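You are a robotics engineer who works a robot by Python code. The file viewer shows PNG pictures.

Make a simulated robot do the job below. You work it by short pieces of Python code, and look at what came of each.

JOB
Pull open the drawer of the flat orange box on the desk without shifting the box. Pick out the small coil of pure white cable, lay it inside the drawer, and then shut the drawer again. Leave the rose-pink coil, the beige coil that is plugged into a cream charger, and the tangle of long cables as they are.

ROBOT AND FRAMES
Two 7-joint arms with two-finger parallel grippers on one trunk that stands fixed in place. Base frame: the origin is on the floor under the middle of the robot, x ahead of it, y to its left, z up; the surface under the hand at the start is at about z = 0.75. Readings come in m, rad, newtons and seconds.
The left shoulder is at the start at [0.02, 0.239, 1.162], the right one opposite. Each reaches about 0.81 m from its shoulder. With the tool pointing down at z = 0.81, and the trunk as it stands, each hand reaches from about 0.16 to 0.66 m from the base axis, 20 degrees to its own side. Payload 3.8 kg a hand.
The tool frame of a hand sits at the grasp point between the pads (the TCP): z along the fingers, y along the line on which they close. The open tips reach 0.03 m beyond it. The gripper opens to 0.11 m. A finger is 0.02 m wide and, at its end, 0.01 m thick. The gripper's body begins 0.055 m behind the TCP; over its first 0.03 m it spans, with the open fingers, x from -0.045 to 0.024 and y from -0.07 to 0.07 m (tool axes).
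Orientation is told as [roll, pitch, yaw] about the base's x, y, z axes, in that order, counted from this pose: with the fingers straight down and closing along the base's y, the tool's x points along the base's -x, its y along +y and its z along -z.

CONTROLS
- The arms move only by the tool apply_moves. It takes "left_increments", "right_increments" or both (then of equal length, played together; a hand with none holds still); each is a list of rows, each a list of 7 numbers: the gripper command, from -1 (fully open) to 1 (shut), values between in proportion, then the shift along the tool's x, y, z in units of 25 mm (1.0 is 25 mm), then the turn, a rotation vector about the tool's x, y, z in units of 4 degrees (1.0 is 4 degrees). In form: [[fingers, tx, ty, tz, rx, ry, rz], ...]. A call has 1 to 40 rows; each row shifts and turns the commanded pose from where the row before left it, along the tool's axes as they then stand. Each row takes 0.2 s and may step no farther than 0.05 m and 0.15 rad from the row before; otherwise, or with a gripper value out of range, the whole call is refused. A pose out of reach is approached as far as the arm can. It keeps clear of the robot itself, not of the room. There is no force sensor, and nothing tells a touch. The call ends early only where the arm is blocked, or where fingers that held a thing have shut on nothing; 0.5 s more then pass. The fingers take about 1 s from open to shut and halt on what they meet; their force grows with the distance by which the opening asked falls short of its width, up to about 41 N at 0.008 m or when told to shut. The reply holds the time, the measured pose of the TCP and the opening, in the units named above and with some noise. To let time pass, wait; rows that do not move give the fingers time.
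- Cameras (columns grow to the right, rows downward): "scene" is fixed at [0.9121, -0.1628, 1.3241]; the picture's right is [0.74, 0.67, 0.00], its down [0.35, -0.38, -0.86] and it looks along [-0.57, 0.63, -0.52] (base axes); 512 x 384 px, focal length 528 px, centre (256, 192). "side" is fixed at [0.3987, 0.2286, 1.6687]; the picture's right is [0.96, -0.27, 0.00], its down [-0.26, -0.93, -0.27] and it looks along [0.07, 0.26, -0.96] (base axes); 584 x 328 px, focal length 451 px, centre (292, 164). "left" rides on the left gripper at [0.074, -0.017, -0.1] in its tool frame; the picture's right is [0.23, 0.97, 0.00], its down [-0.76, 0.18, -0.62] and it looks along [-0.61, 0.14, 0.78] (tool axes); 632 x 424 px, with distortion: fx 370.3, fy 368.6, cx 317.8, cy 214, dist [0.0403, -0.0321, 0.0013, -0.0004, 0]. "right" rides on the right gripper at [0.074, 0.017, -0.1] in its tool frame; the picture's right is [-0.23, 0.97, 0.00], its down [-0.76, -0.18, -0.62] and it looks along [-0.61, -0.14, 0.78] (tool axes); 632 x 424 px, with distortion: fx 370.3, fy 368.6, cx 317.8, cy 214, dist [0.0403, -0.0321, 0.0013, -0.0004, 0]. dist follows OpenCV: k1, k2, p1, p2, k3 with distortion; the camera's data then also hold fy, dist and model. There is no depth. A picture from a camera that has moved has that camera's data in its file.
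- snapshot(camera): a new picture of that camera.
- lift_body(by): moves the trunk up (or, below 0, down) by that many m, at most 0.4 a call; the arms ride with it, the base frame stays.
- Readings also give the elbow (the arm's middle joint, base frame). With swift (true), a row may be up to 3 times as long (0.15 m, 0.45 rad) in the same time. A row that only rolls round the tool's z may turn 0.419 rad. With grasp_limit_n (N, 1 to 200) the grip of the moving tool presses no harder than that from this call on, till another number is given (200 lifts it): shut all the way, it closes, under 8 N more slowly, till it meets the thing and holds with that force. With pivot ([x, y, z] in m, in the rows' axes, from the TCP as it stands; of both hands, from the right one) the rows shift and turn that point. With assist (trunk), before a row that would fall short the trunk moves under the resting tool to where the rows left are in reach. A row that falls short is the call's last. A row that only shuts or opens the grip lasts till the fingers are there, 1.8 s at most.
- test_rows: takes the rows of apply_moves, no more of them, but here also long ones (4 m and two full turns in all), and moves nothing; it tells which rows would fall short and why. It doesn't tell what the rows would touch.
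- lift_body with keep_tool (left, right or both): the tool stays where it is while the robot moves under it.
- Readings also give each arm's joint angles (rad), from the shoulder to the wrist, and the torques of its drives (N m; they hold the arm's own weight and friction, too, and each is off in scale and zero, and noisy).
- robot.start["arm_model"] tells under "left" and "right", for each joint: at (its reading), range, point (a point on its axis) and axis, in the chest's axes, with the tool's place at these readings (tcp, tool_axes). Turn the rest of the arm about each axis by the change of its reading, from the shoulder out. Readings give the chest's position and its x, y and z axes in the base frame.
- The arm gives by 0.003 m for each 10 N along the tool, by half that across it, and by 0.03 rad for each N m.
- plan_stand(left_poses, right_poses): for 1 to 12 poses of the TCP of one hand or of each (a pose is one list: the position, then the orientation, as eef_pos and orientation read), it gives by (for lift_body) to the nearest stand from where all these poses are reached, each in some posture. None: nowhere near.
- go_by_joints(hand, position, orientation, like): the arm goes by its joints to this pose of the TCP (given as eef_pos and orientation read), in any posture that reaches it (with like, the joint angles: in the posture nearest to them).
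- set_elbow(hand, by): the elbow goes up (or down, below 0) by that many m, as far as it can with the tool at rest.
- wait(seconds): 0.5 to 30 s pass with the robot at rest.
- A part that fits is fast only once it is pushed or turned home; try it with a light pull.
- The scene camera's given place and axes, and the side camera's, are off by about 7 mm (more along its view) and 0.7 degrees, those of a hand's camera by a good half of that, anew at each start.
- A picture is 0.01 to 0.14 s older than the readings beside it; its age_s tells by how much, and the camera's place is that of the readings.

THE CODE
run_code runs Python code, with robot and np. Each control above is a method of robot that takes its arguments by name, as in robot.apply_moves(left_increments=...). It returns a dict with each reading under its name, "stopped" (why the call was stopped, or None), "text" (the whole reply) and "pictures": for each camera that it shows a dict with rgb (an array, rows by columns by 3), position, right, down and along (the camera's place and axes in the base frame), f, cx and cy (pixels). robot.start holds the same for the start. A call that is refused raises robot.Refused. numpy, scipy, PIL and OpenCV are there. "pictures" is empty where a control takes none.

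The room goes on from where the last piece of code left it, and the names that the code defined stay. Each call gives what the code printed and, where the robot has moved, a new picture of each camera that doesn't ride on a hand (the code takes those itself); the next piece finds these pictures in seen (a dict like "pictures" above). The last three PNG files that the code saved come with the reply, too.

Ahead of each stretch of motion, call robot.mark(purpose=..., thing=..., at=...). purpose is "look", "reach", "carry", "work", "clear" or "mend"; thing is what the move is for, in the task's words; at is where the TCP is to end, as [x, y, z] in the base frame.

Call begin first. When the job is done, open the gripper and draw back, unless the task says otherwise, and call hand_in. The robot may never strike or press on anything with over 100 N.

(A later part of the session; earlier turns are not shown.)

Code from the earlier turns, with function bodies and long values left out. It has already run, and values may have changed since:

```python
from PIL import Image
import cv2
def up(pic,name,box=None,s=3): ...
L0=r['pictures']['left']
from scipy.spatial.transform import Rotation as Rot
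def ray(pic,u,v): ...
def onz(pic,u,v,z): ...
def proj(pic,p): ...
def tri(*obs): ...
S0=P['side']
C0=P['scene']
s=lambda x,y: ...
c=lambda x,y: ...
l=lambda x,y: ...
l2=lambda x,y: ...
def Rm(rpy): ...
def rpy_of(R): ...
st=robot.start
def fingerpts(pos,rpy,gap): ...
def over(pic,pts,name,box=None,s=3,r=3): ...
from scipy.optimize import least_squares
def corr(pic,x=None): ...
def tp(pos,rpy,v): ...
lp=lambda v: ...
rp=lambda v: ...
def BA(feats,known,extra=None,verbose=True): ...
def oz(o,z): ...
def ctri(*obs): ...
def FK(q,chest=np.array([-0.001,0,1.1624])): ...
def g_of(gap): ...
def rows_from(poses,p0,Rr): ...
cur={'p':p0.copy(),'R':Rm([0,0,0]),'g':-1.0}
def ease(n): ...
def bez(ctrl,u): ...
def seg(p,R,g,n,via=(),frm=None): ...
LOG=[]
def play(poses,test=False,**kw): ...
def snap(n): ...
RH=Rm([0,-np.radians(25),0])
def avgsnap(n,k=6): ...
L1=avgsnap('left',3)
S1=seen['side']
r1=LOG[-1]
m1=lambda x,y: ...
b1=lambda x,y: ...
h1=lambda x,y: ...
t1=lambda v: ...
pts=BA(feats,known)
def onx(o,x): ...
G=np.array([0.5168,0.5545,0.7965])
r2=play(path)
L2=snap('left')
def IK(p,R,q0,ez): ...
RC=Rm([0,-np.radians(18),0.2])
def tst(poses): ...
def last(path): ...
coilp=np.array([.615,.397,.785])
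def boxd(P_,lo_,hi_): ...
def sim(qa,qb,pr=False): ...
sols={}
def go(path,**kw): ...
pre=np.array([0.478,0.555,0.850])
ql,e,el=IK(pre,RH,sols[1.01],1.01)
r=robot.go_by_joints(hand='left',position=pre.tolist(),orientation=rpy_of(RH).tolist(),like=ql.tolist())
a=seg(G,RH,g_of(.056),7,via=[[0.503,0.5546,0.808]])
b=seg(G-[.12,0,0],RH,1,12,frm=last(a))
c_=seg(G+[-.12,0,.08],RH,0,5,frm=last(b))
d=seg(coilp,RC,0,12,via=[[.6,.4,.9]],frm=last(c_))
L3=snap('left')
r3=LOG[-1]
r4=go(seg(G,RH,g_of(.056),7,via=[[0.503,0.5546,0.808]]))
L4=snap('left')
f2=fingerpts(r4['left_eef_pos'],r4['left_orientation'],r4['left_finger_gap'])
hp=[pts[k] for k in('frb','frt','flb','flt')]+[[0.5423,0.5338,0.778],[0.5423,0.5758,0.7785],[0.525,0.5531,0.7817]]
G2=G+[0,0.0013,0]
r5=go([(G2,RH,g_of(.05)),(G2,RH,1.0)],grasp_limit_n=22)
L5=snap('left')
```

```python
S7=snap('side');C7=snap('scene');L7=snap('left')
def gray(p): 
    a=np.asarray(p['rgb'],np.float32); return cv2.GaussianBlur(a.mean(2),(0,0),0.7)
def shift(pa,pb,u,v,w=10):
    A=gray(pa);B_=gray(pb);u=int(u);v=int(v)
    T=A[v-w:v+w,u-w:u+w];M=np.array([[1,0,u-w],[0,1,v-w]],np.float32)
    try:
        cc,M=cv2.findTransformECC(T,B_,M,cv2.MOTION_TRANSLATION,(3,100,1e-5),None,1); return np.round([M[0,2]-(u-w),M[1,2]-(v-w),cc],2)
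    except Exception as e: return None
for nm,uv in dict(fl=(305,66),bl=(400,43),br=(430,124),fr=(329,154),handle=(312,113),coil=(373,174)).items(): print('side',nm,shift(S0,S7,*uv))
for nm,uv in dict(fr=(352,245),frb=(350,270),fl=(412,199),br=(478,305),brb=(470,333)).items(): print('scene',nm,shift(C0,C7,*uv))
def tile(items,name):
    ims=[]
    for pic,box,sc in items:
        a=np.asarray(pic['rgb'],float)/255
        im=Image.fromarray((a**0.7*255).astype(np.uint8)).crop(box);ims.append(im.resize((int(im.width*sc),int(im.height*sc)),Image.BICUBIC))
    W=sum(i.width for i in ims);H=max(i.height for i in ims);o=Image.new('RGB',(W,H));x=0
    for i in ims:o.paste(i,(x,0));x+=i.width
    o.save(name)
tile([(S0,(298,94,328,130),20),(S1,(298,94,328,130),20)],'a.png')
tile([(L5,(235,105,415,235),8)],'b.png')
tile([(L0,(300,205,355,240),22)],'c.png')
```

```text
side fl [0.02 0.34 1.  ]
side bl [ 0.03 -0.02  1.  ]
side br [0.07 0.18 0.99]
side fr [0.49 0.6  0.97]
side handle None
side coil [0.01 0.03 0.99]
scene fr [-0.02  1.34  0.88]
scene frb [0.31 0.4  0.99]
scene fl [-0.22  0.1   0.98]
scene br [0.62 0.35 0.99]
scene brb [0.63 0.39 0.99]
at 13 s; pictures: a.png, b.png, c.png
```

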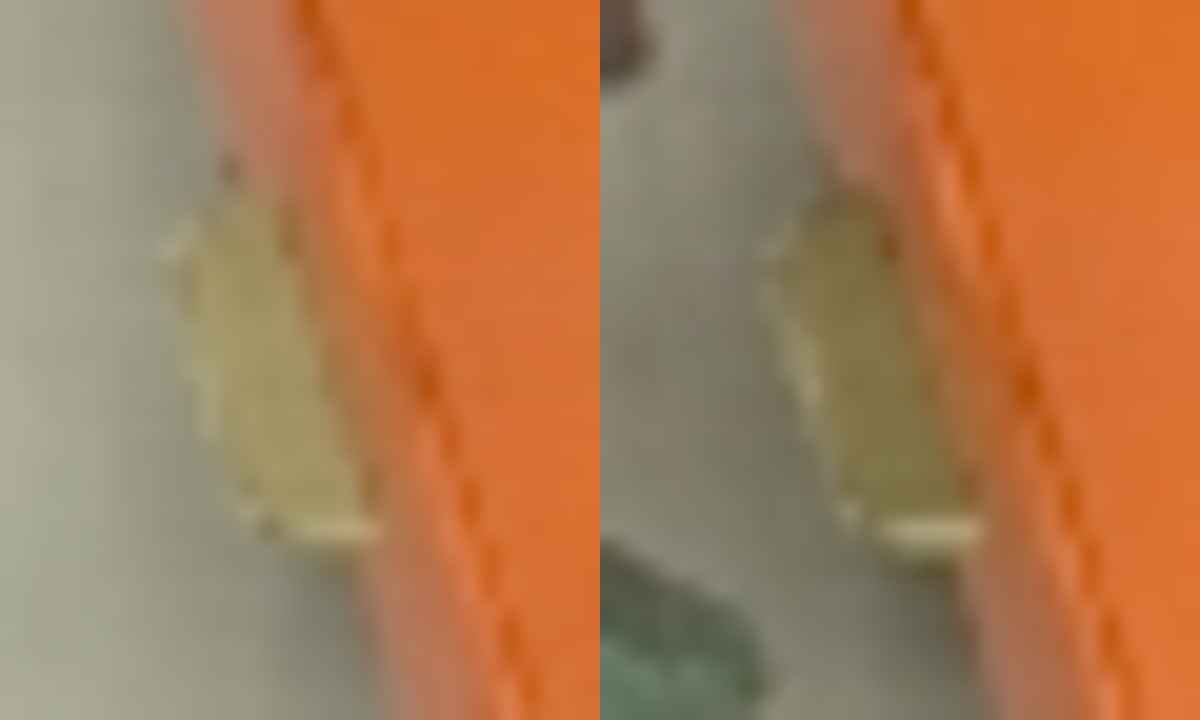

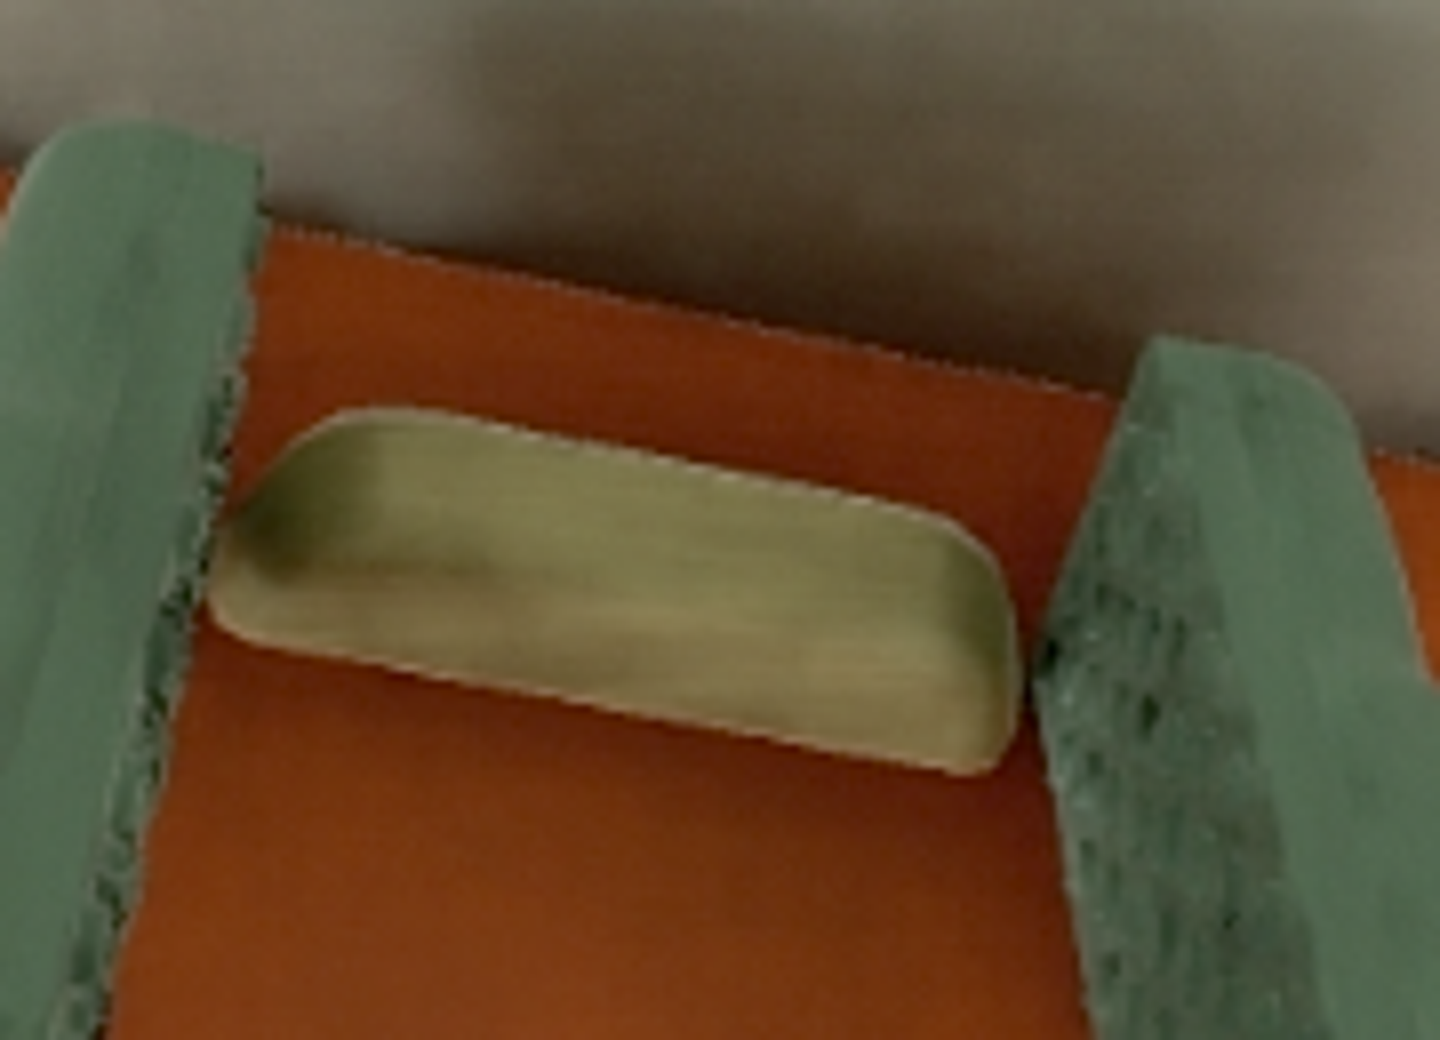

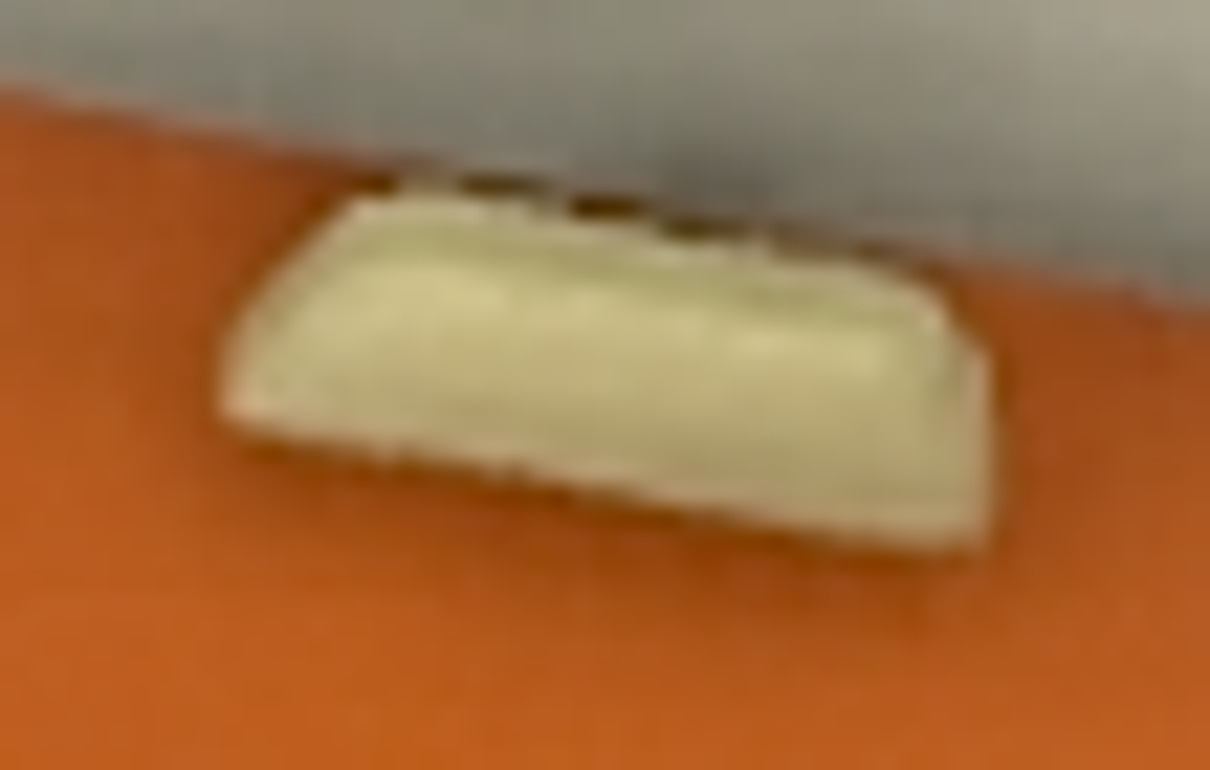

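```python
def redness(p):
    a=np.asarray(p['rgb'],np.float32)+1; return (a[...,0]-a[...,1])/(a[...,0]+a[...,1]+10)
cn={'L0':(L0,[l(208,117)[1:],l(1133,283)[1:],l(153,303)[1:],l(1185,476)[1:]]),
'L1':(L1,[b1(990,120)[1:],m1(1125,356)[1:],b1(655,846)[1:],None]),
'L2':(L2,[(280/2.4,186/2.4),(1137/2.4,367/2.4),(174/2.4,412/2.4),None]),
'L3':(L3,[(331/2.4,173/2.4),(1100/2.4,339/2.4),(245/2.4,374/2.4),None]),
'L4':(L4,[(183/2.4,223/2.4),(1234/2.4,438/2.4),(23/2.4,525/2.4),(1282/2.4,726/2.4)]),
'L5':(L5,[(144/2,185/2),(1020/2,364/2),(9/2,438/2),(1058/2,604/2)]),
'L7':(L7,[(171/2,238/2),(968/2,393/2),(56/2,471/2),(994/2,614/2)])}
from scipy.ndimage import map_coordinates
def edgepts(pic,a,b,spans):
    a=np.array(a);b=np.array(b);d=(b-a)/np.linalg.norm(b-a);n=np.array([-d[1],d[0]]);out=[]
    return out
# joint fit: front panel (pose, w, h) + small pose error for each picture
keys=['L0','L1','L2','L3','L4']
def panel(x):
    R=Rot.from_rotvec([0,0,x[3]]).as_matrix();w,h=x[4:6]
    return x[:3]+np.array([[0,-w/2,0],[0,w/2,0],[0,-w/2,h],[0,w/2,h]])@R.T
def res(x):
    r=[];Pn=panel(x)
    for i,k in enumerate(keys):
        e=x[6+6*i:12+6*i];pic=corr(corr(cn[k][0]),e);r+=list(e/np.array([.0007]*3+[.002]*3))
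        for X,uv in zip(Pn,cn[k][1]):
            if uv is not None: r+=list((proj(pic,X)-uv)/.5)
    return r
o=least_squares(res,np.r_[.5415,.551,.753,0,.194,.057,np.zeros(30)],x_scale=.01)
print(o.x[:6],np.sqrt(np.diag(np.linalg.inv(o.jac.T@o.jac)))[:6],o.cost);print(o.x[6:].reshape(-1,6))
PAN=o.x[:6].copy()
fit={k:corr(corr(cn[k][0]),o.x[6+6*i:12+6*i]) for i,k in enumerate(keys)}
for k in('L4','L5','L7'):
    f=lambda x:np.concatenate([proj(corr(cn[k][0]),X)-uv for X,uv in zip(panel(np.r_[x,PAN[4:]]),cn[k][1])])
    oo=least_squares(f,PAN[:4],x_scale=.01);print(k,oo.x,oo.fun.round(1))
xs=np.arange(.515,PAN[0]+.0001,.0005);ys=np.arange(.525,.585,.0005);zs=np.arange(.76,.795,.0005)
V=np.stack(np.meshgrid(xs,ys,zs,indexing='ij'),-1).reshape(-1,3);occ=np.ones(len(V),bool)
def projN(pic,V):
    q=V-pic['position'];c_=np.stack([q@pic['right'],q@pic['down'],q@pic['along']],1)
    K=np.array([[pic['f'],0,pic['cx']],[0,pic.get('fy',pic['f']),pic['cy']],[0,0,1.]])
    return cv2.projectPoints(c_,np.zeros(3),np.zeros(3),K,np.array(pic.get('dist',np.zeros(5)),float))[0][:,0]
for k in keys:
    uv=projN(fit[k],V);m=map_coordinates(redness(fit[k]),[uv[:,1]-.5,uv[:,0]-.5],order=1)<0.25;occ&=m
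occ=occ.reshape(len(xs),len(ys),len(zs))
from scipy.ndimage import label
lab,n=label(occ);occ=lab==lab[np.argmin(abs(xs-.533)),np.argmin(abs(ys-.555)),np.argmin(abs(zs-.777))]
for i in range(0,len(xs),3):
    if occ[i].any():
        yy=ys[occ[i].any(1)];zz=zs[occ[i].any(0)]
        print('x %.4f y %.4f %.4f w %.4f  z %.4f %.4f'%(xs[i],yy.min(),yy.max(),np.ptp(yy),zz.min(),zz.max()),'widest at z',zs[occ[i].sum(0)>=occ[i].sum(0).max()-1][[0,-1]])
print([oz((S0,298+x/20,94+y/20),0.777) for x,y in((165,255),(250,525),(235,190),(290,200),(380,535))])
```

```text
[ 0.5429  0.5509  0.7516 -0.0016  0.1953  0.0572] [0.0009 0.0004 0.0009 0.0019 0.001  0.0003] 7.123905723922143
[[-0.0001 -0.     -0.0001  0.0005 -0.0003 -0.0006]
 [ 0.0003 -0.0003 -0.0004  0.0005  0.0005  0.0004]
 [-0.      0.     -0.0007  0.0004 -0.0001 -0.    ]
 [-0.0002  0.0002  0.0013 -0.0017 -0.0004  0.0007]
 [ 0.      0.0001 -0.0001 -0.0004 -0.0003 -0.0004]]
L4 [ 0.5429  0.5509  0.7514 -0.0021] [ 0.1 -0.  -0.2  0.2 -0.1  0.1  0.2 -0.3]
L5 [ 0.543   0.5515  0.7531 -0.0033] [-0.1  0.2 -0.2  0.4 -0.  -0.2  0.3 -0.3]
L7 [ 0.5438  0.5504  0.752  -0.0059] [-0.3  0.1 -0.4  0.5  0.1 -0.   0.5 -0.4]
x 0.5150 y 0.5355 0.5680 w 0.0325  z 0.7830 0.7940 widest at z [0.7865 0.7935]
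x 0.5165 y 0.5350 0.5685 w 0.0335  z 0.7820 0.7930 widest at z [0.7915 0.7925]
x 0.5180 y 0.5350 0.5690 w 0.0340  z 0.7805 0.7920 widest at z [0.79   0.7915]
x 0.5195 y 0.5350 0.5690 w 0.0340  z 0.7795 0.7915 widest at z [0.7885 0.7905]
x 0.5210 y 0.5350 0.5695 w 0.0345  z 0.7780 0.7905 widest at z [0.787  0.7895]
x 0.5225 y 0.5350 0.5700 w 0.0350  z 0.7770 0.7895 widest at z [0.785  0.7885]
x 0.5240 y 0.5350 0.5705 w 0.0355  z 0.7760 0.7885 widest at z [0.784 0.788]
x 0.5255 y 0.5350 0.5710 w 0.0360  z 0.7745 0.7880 widest at z [0.7825 0.787 ]
x 0.5270 y 0.5350 0.5715 w 0.0365  z 0.7735 0.7870 widest at z [0.7815 0.786 ]
x 0.5285 y 0.5350 0.5720 w 0.0370  z 0.7720 0.7860 widest at z [0.78  0.785]
x 0.5300 y 0.5345 0.5725 w 0.0380  z 0.7710 0.7850 widest at z [0.78  0.783]
x 0.5315 y 0.5345 0.5730 w 0.0385  z 0.7700 0.7845 widest at z [0.7785 0.7825]
x 0.5330 y 0.5345 0.5735 w 0.0390  z 0.7685 0.7835 widest at z [0.7775 0.782 ]
x 0.5345 y 0.5345 0.5740 w 0.0395  z 0.7675 0.7825 widest at z [0.7765 0.781 ]
x 0.5360 y 0.5345 0.5745 w 0.0400  z 0.7665 0.7815 widest at z [0.775 0.78 ]
x 0.5375 y 0.5345 0.5750 w 0.0405  z 0.7655 0.7810 widest at z [0.774 0.779]
x 0.5390 y 0.5345 0.5755 w 0.0410  z 0.7645 0.7800 widest at z [0.7735 0.778 ]
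x 0.5405 y 0.5345 0.5755 w 0.0410  z 0.7635 0.7790 widest at z [0.7715 0.7775]
x 0.5420 y 0.5345 0.5760 w 0.0415  z 0.7625 0.7775 widest at z [0.7705 0.7755]
[array([0.5268, 0.5705, 0.777 ]), array([0.527 , 0.5389, 0.777 ]), array([0.536 , 0.5757, 0.777 ]), array([0.5413, 0.573 , 0.777 ]), array([0.5398, 0.5341, 0.777 ])]
at 13 s; pictures: none, as the robot has not moved
```

```python
def segpt(pt,R,g,n,off,via=(),frm=None,gnow=False):
    # moves the tool point 'off' (tool axes) along a smooth path to pt
    frm=frm or cur; off=np.array(off)
    f=dict(frm);f['p']=frm['p']+frm['R']@off
    return [(p-R_@off,R_,(g if gnow else g_)) for p,R_,g_ in seg(pt,R,g,n,via,f)]
RH2=Rm([0,-np.radians(12),0]);CO=[-.01,0,.03]
print(cur['p'],cur['p']+cur['R']@CO)
tgt=np.array([0.5428,0.5543,0.7705]);G3=tgt-RH2@CO
a=segpt([0.522,0.555,0.772],RH2,g_of(.054),5,CO,gnow=True)
b=segpt(tgt,RH2,g_of(.054),6,CO,frm=last(a))
print(tst(a+b))
robot.mark(purpose='mend',thing='pull of the drawer: grip it anew, deeper, after it slipped',at=G3.tolist())
r=go(a,grasp_limit_n=200)
if r and r['left_finger_gap']>0.05:
    r8=go(b)
    L8=snap('left');f2=fingerpts(r8['left_eef_pos'],r8['left_orientation'],r8['left_finger_gap']);print(np.array(f2))
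    over(corr(L8),f2+list(panel(np.r_[.5438,.5502,.7516,-.005,PAN[4:]])),'a.png',None,2.4)
    tile([(L8,(225,105,415,235),8)],'b.png')
    def boxcheck(ref=(S0,C0)):
        S_=snap('side');C_=snap('scene')
        print('side',[(nm,shift(ref[0],S_,*uv)) for nm,uv in dict(bl=(400,43),br=(430,124),fl=(305,66),fr=(329,154)).items()])
        print('scene',[(nm,shift(ref[1],C_,*uv)) for nm,uv in dict(br=(478,305),brb=(470,333),frb=(350,270)).items()])
        return S_,C_
    boxcheck()
```

```text
[0.4995 0.5568 0.7968] [0.5212 0.5567 0.7738]
every row is in reach
stopped None t 14.1 pos [0.506, 0.5546, 0.7987] cmd [0.506  0.555  0.7993] ori [0.002, -0.213, 0.0] [ 0.     -0.2094  0.    ] gap 0.0541
 q [0.665, 0.838, -0.38, 0.984, 0.925, -1.367, -0.211] tau [8.24, 14.07, 3.66, 3.06, -0.03, 0.36, -0.02] elbow [0.1786, 0.4716, 1.0007] chest [-0.0005, 0.0009, 1.1602] []
stopped None t 15.7 pos [0.5273, 0.5543, 0.7972] cmd [0.5268 0.5543 0.7978] ori [0.002, -0.211, 0.0] [ 0.     -0.2094  0.    ] gap 0.0541
 q [0.771, 0.775, -0.414, 0.834, 0.887, -1.346, -0.267] tau [9.6, 11.32, 3.0, 3.84, 0.08, 0.48, -0.05] elbow [0.2082, 0.4537, 1.0097] chest [-0.0004, 0.0008, 1.1602] []
[[0.5434 0.5273 0.7699]
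 [0.5434 0.5173 0.7699]
 [0.5238 0.5273 0.7657]
 [0.5238 0.5173 0.7657]
 [0.5434 0.5814 0.77  ]
 [0.5433 0.5914 0.77  ]
 [0.5238 0.5814 0.7658]
 [0.5238 0.5914 0.7658]]
side [('bl', array([0.33, 0.28, 0.99])), ('br', array([0.23, 0.48, 0.97])), ('fl', array([ 7.49, -1.92,  0.87])), ('fr', array([ 0.69, -0.25,  0.98]))]
scene [('br', array([0.9 , 0.88, 0.99])), ('brb', array([1.58, 1.03, 0.97])), ('frb', array([0.84, 0.4 , 1.  ]))]
at 16 s; pictures: scene, side, a.png, b.png
```

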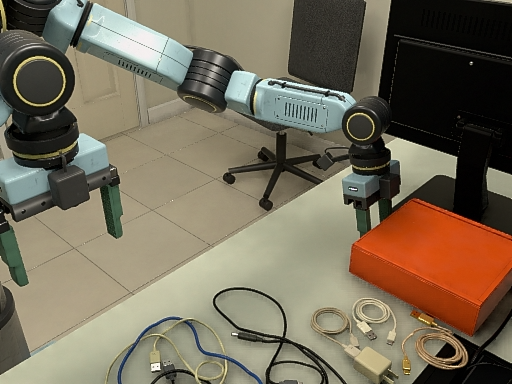

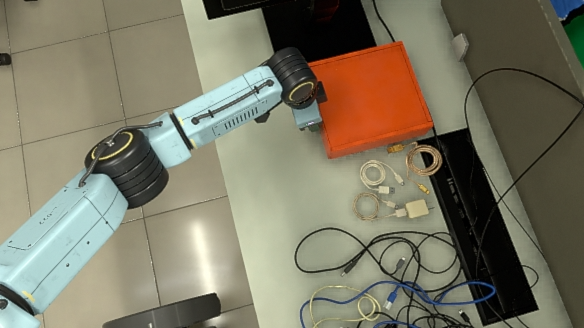

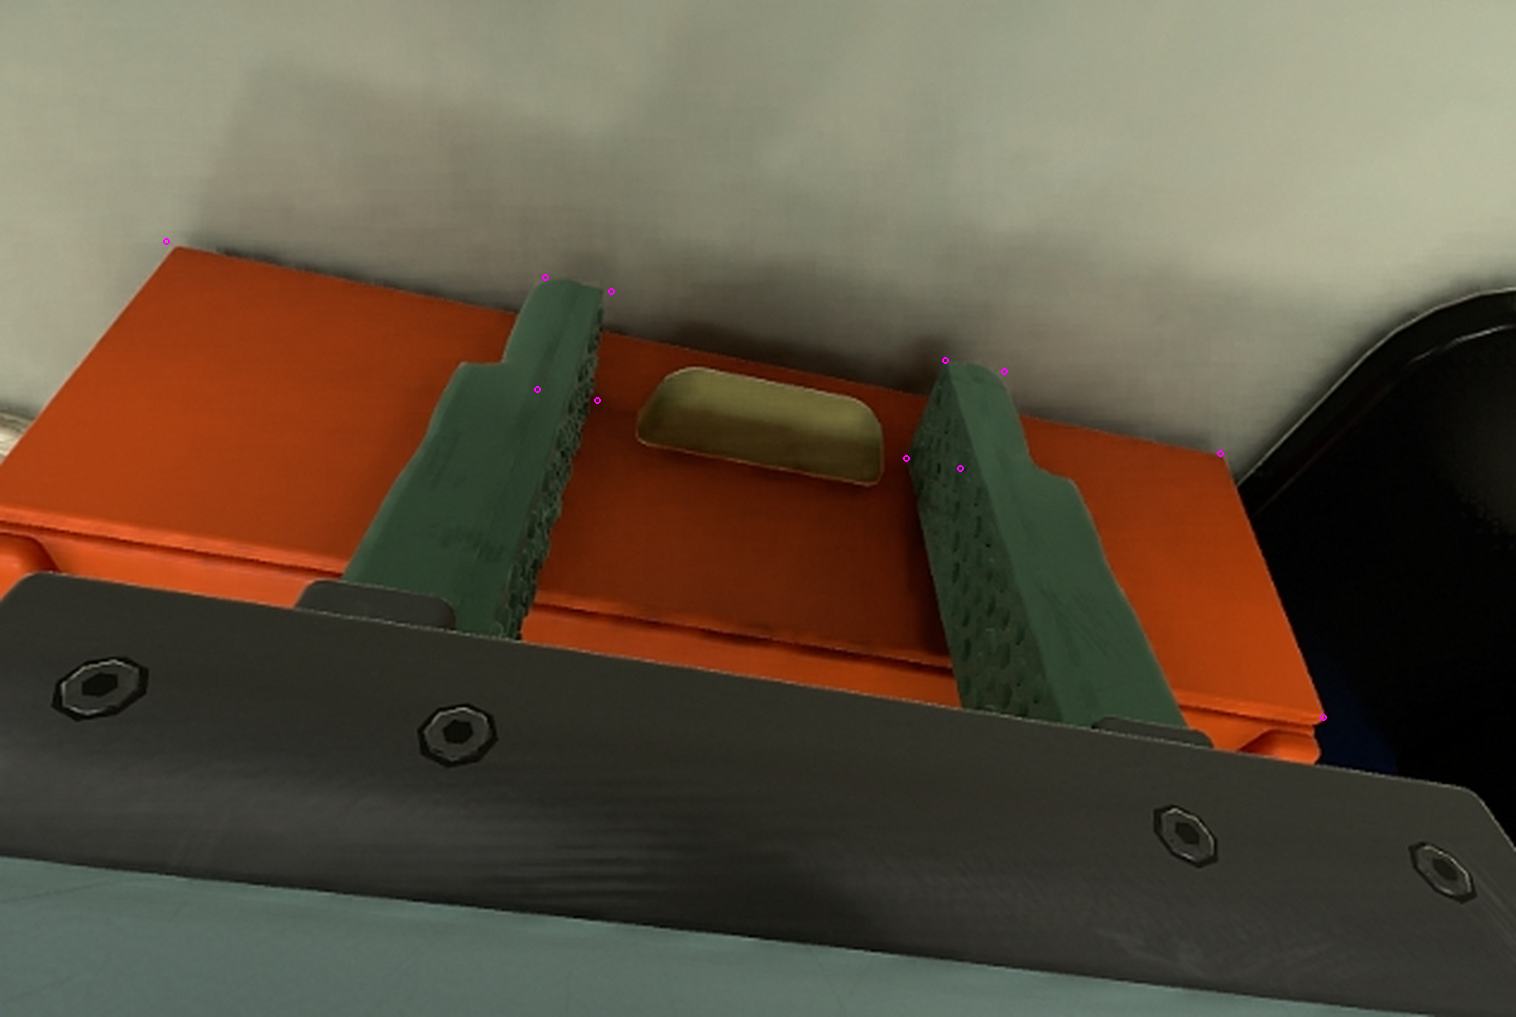

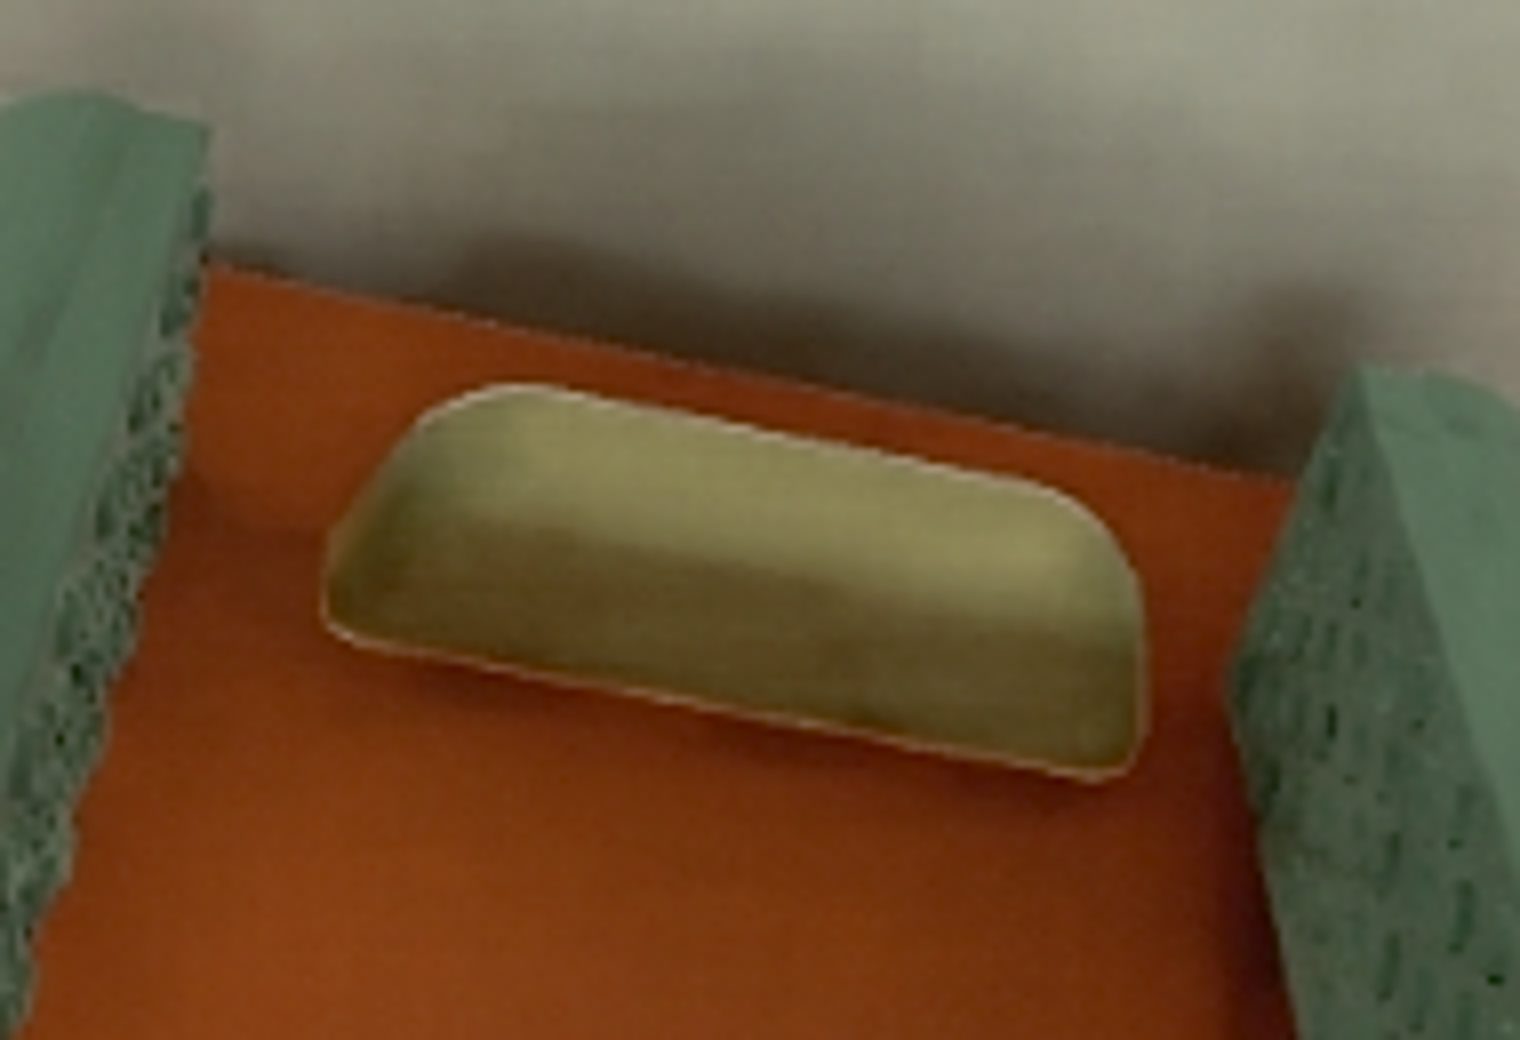

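```python
BT=np.array([[0.2279,0.9737,0],[-0.7608,0.178,-0.6241],[-0.6077,0.1422,0.7813]]).T
CT=np.array([0.0735,-0.017,-0.099])
def toolof(pic):
    B_=np.array([pic['right'],pic['down'],pic['along']]).T;R=B_@np.linalg.inv(BT);return np.array(pic['position'])-R@CT,R
for pic,rr,ends,x in((L5,r5,[(235+207/8,105+590/8),(235+1020/8,105+700/8)],.5405),(L8,r8,[(225+322/8,105+600/8),(225+1147/8,105+725/8)],.542)):
    e=[onx((pic,*uv),x) for uv in ends];p_,R_=toolof(pic)
    print(e,'tcp',p_,rr['left_eef_pos'],'in tool',R_.T@(np.mean(e,0)-p_))
for pic,rr in((L0,st),(L1,r1),(L2,r2),(L3,r3),(L4,r4),(L5,r5),(L8,r8)):
    R=Rm(rr['left_orientation']);print(R.T@(pic['position']-rr['left_eef_pos']),R.T@pic['along'])
```

```text
[array([0.5405, 0.5341, 0.778 ]), array([0.5405, 0.5764, 0.7756])] tcp [0.5174 0.5558 0.797 ] [0.5166, 0.5549, 0.7965] in tool [-0.0124 -0.0005  0.0281]
[array([0.542 , 0.5346, 0.7767]), array([0.542 , 0.5766, 0.775 ])] tcp [0.5269 0.5544 0.7973] [0.5273, 0.5543, 0.7972] in tool [-0.0104  0.0012  0.0241]
[ 0.0737 -0.0162 -0.099 ] [-0.6077  0.1428  0.7811]
[ 0.0728 -0.017  -0.0984] [-0.6081  0.1429  0.7809]
[ 0.0733 -0.0162 -0.0982] [-0.6075  0.1416  0.7815]
[ 0.0741 -0.0184 -0.0991] [-0.6076  0.1437  0.7812]
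[ 0.0733 -0.0164 -0.0977] [-0.6062  0.1409  0.7827]
[ 0.0725 -0.016  -0.0992] [-0.6075  0.1418  0.7814]
[ 0.0737 -0.0169 -0.0993] [-0.6063  0.142   0.7824]
at 16 s; pictures: none, as the robot has not moved
```

```python
G4=G3+[0,0.0014,0];gg=g_of(.035)
r9=go([(G4,RH2,g_of(.049)),(G4,RH2,gg)])
L9=snap('left');up(L9,'a.png',None,2)
robot.mark(purpose='work',thing='drawer of the orange box: pull it open',at=(G4-[.115,0,0]).tolist())
r10=go(seg(G4-[.008,0,0],RH2,gg,4))
L10=snap('left');up(L10,'b.png',None,2)
S_,C_=boxcheck();up(C_,'c.png',(320,170,512,345),6)
```

```text
stopped None t 16.7 pos [0.5276, 0.5543, 0.7977] cmd [0.5268 0.5557 0.7978] ori [0.003, -0.208, 0.0] [ 0.     -0.2094  0.    ] gap 0.0385
 q [0.782, 0.775, -0.415, 0.819, 0.887, -1.346, -0.278] tau [9.58, 10.97, 2.72, 3.43, 0.03, 0.55, -0.04] elbow [0.208, 0.4562, 1.0122] chest [-0.0004, 0.0008, 1.1602] []
stopped stopped in row 4 (left hand): the held thing left the tool; the commanded pose is now the measured one t 17.6 pos [0.5207, 0.5552, 0.7976] cmd [0.5188 0.5557 0.7978] ori [0.003, -0.21, 0.0] [ 0.     -0.2094  0.    ] gap 0.0346
 q [0.738, 0.796, -0.403, 0.88, 0.899, -1.353, -0.253] tau [8.36, 12.06, 3.09, 3.07, 0.06, 0.11, -0.01] elbow [0.1952, 0.4599, 1.0068] chest [-0.0003, 0.0008, 1.1602] []
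time: 17.6
left_eef_pos: [0.5207, 0.5552, 0.7976]
left_orientation: [0.003, -0.21, 0.0]
left_finger_gap: 0.0346
left_joint angles: [0.738, 0.796, -0.403, 0.88, 0.899, -1.353, -0.253]
left_joint torques: [8.36, 12.06, 3.09, 3.07, 0.06, 0.11, -0.01]
left_elbow: [0.1952, 0.4599, 1.0068]
right_eef_pos: [0.4182, 0.0441, 0.983]
right_orientation: [0.001, -0.001, 0.0]
right_finger_gap: 0.1099
right_joint angles: [1.45, 0.099, -1.388, 1.525, -1.7, 1.735, -1.737]
right_joint torques: [16.57, -1.0, 6.25, 1.36, 0.0, 0.05, -0.18]
right_elbow: [0.341, -0.2411, 1.1306]
left joints allow a turn about the tool's z of: [2.793, -3.84]
trunk travel left (down, up): [-0.258, 0.312]
chest position: [-0.0003, 0.0008, 1.1602]
chest axes: [[1.0, 0.0, 0.0], [0.0, 1.0, 0.0], [0.0, 0.0, 1.0]]
stopped in row 4 (left hand): the held thing left the tool; the commanded pose is now the measured one
side [('bl', array([ 0.37, -0.16,  0.85])), ('br', array([0.48, 0.97, 0.89])), ('fl', array([ 4.82, -1.37,  0.93])), ('fr', array([ 4.18, -1.33,  0.97]))]
scene [('br', array([6.17, 3.46, 0.98])), ('brb', array([3.49, 2.14, 0.88])), ('frb', array([4.81, 2.05, 0.99]))]
at 18 s; pictures: scene, side, a.png, b.png, c.png
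```

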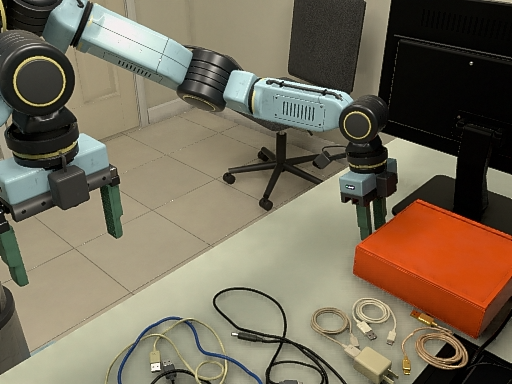

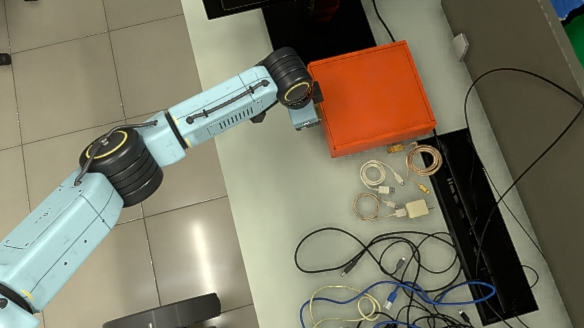

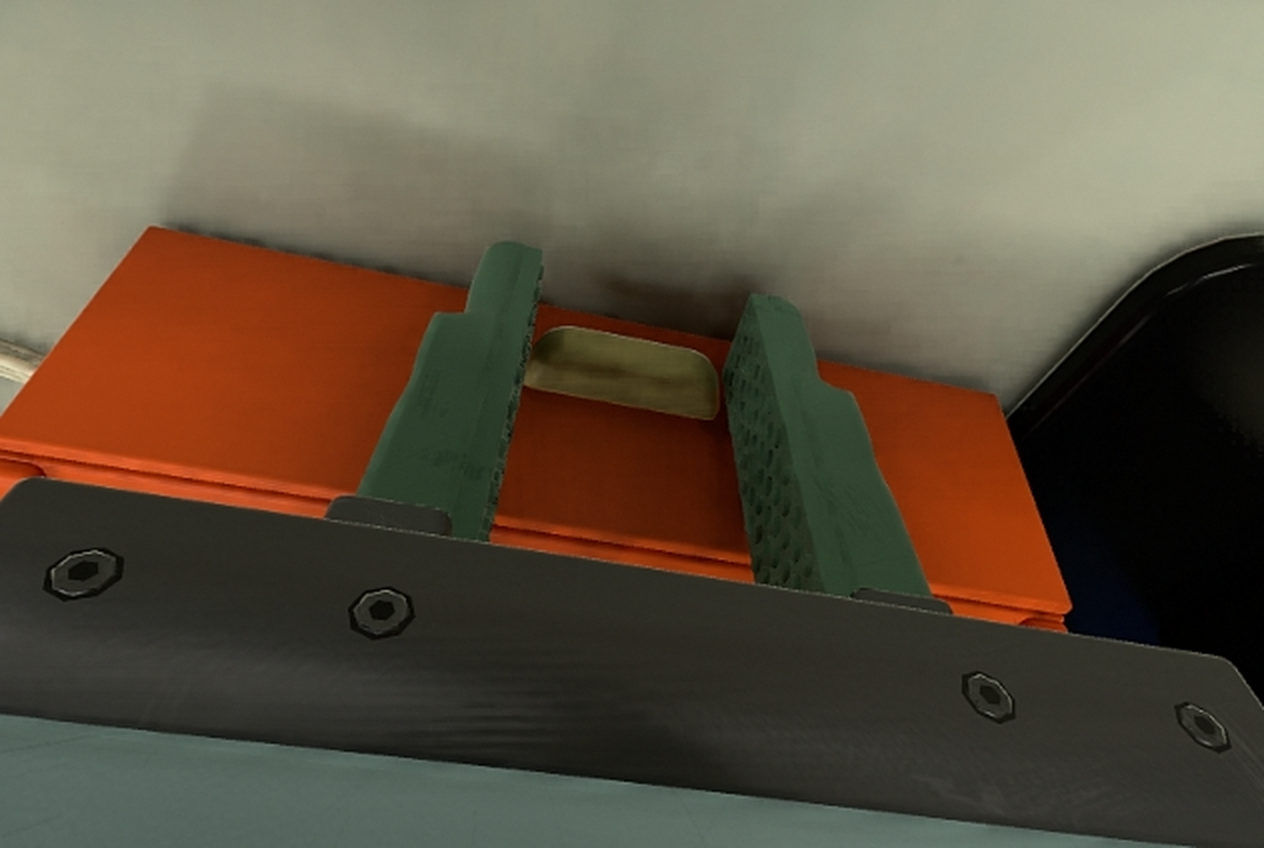

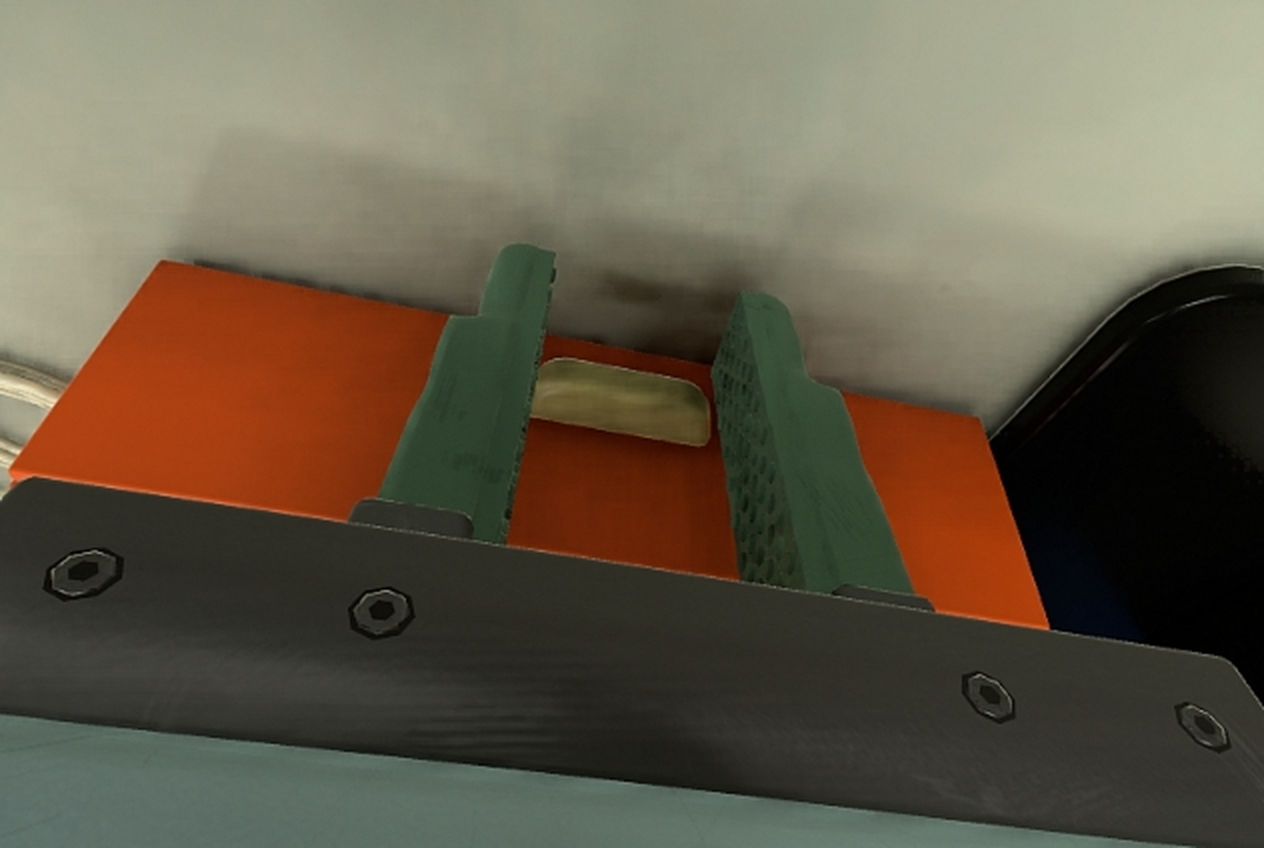

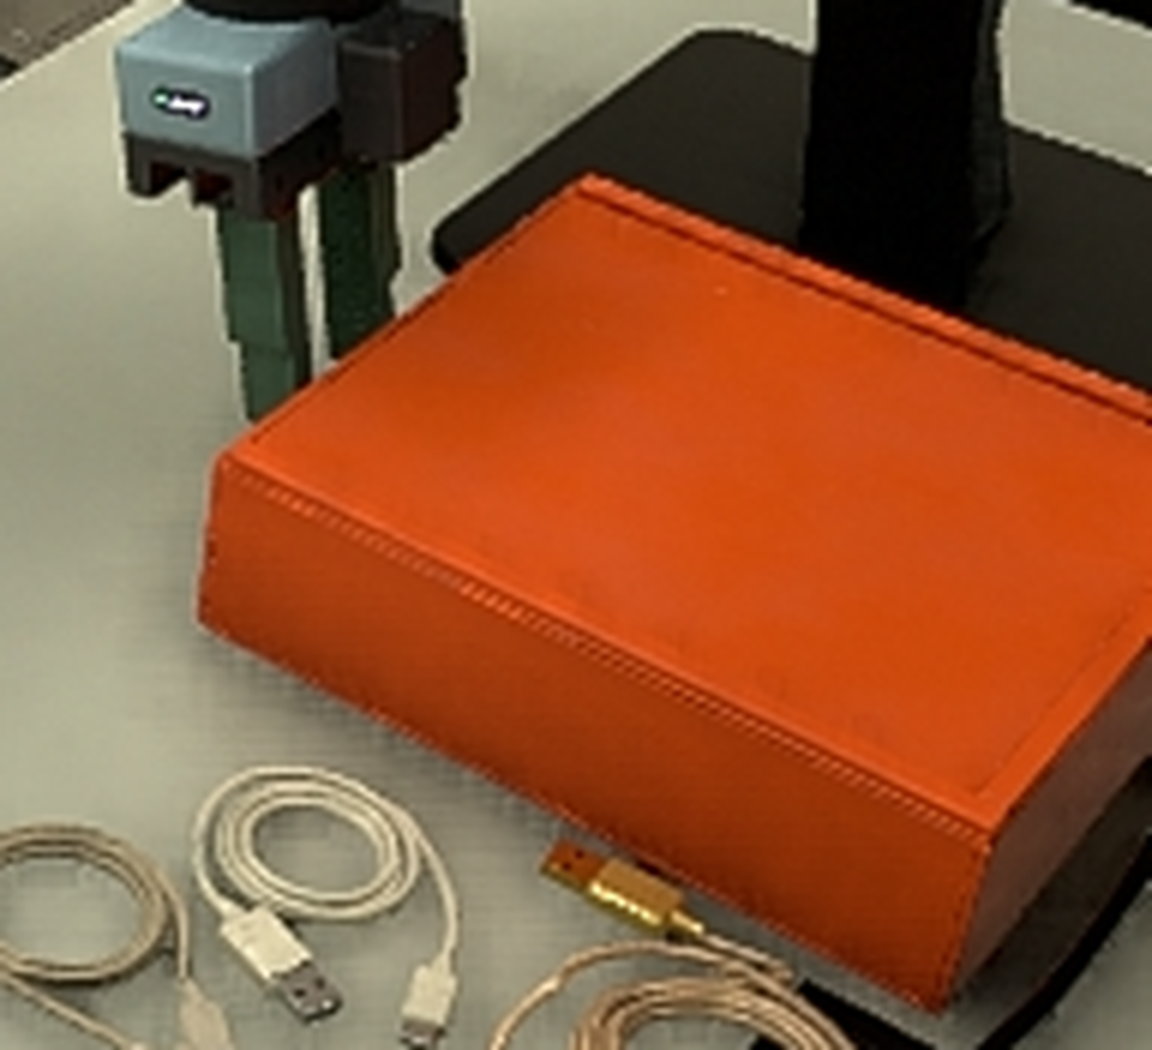

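```python
tile([(L1,(72,152,122,192),16),(L4,(0,205,50,245),16)],'a.png')
tile([(L8,(505,280,560,325),14),(L8,(0,200,55,245),14)],'b.png')
tile([(C0,(342,228,382,278),14),(C0,(396,192,446,232),16)],'c.png')
cn['L8']=(L8,[(177/2.4,246/2.4),(1223/2.4,455/2.4),None,(1327/2.4,719/2.4)])
cn['L9']=(L9,[(151/2,225/2),(997/2,395/2),None,(1073/2,610/2)])
cn['L10']=(L10,[(163/2,260/2),(980/2,419/2),(9/2,470/2),None])
for k in('L8','L9','L10'):
    f=lambda x:np.concatenate([proj(corr(cn[k][0]),X)-uv for X,uv in zip(panel(np.r_[x,PAN[4:]]),cn[k][1]) if uv is not None])
    oo=least_squares(f,PAN[:4],x_scale=.01);p_,R_=toolof(cn[k][0]);print(k,oo.x,oo.fun.round(1),'corner',p_+R_@CO)
```

```text
L8 [ 0.5446  0.5514  0.7512 -0.0041] [-0.1  0.   0.2  0.3 -0.1 -0.2] corner [0.5429 0.5544 0.77  ]
L9 [ 0.5524  0.5507  0.7515 -0.0092] [-0.   0.  -0.2  0.2  0.2 -0.1] corner [0.5442 0.5551 0.7711]
L10 [ 0.5536  0.5524  0.7514 -0.0127] [-0.1 -0.8 -0.2 -0.2  0.2  0.7] corner [0.5371 0.5561 0.7704]
at 18 s; pictures: a.png, b.png, c.png
```

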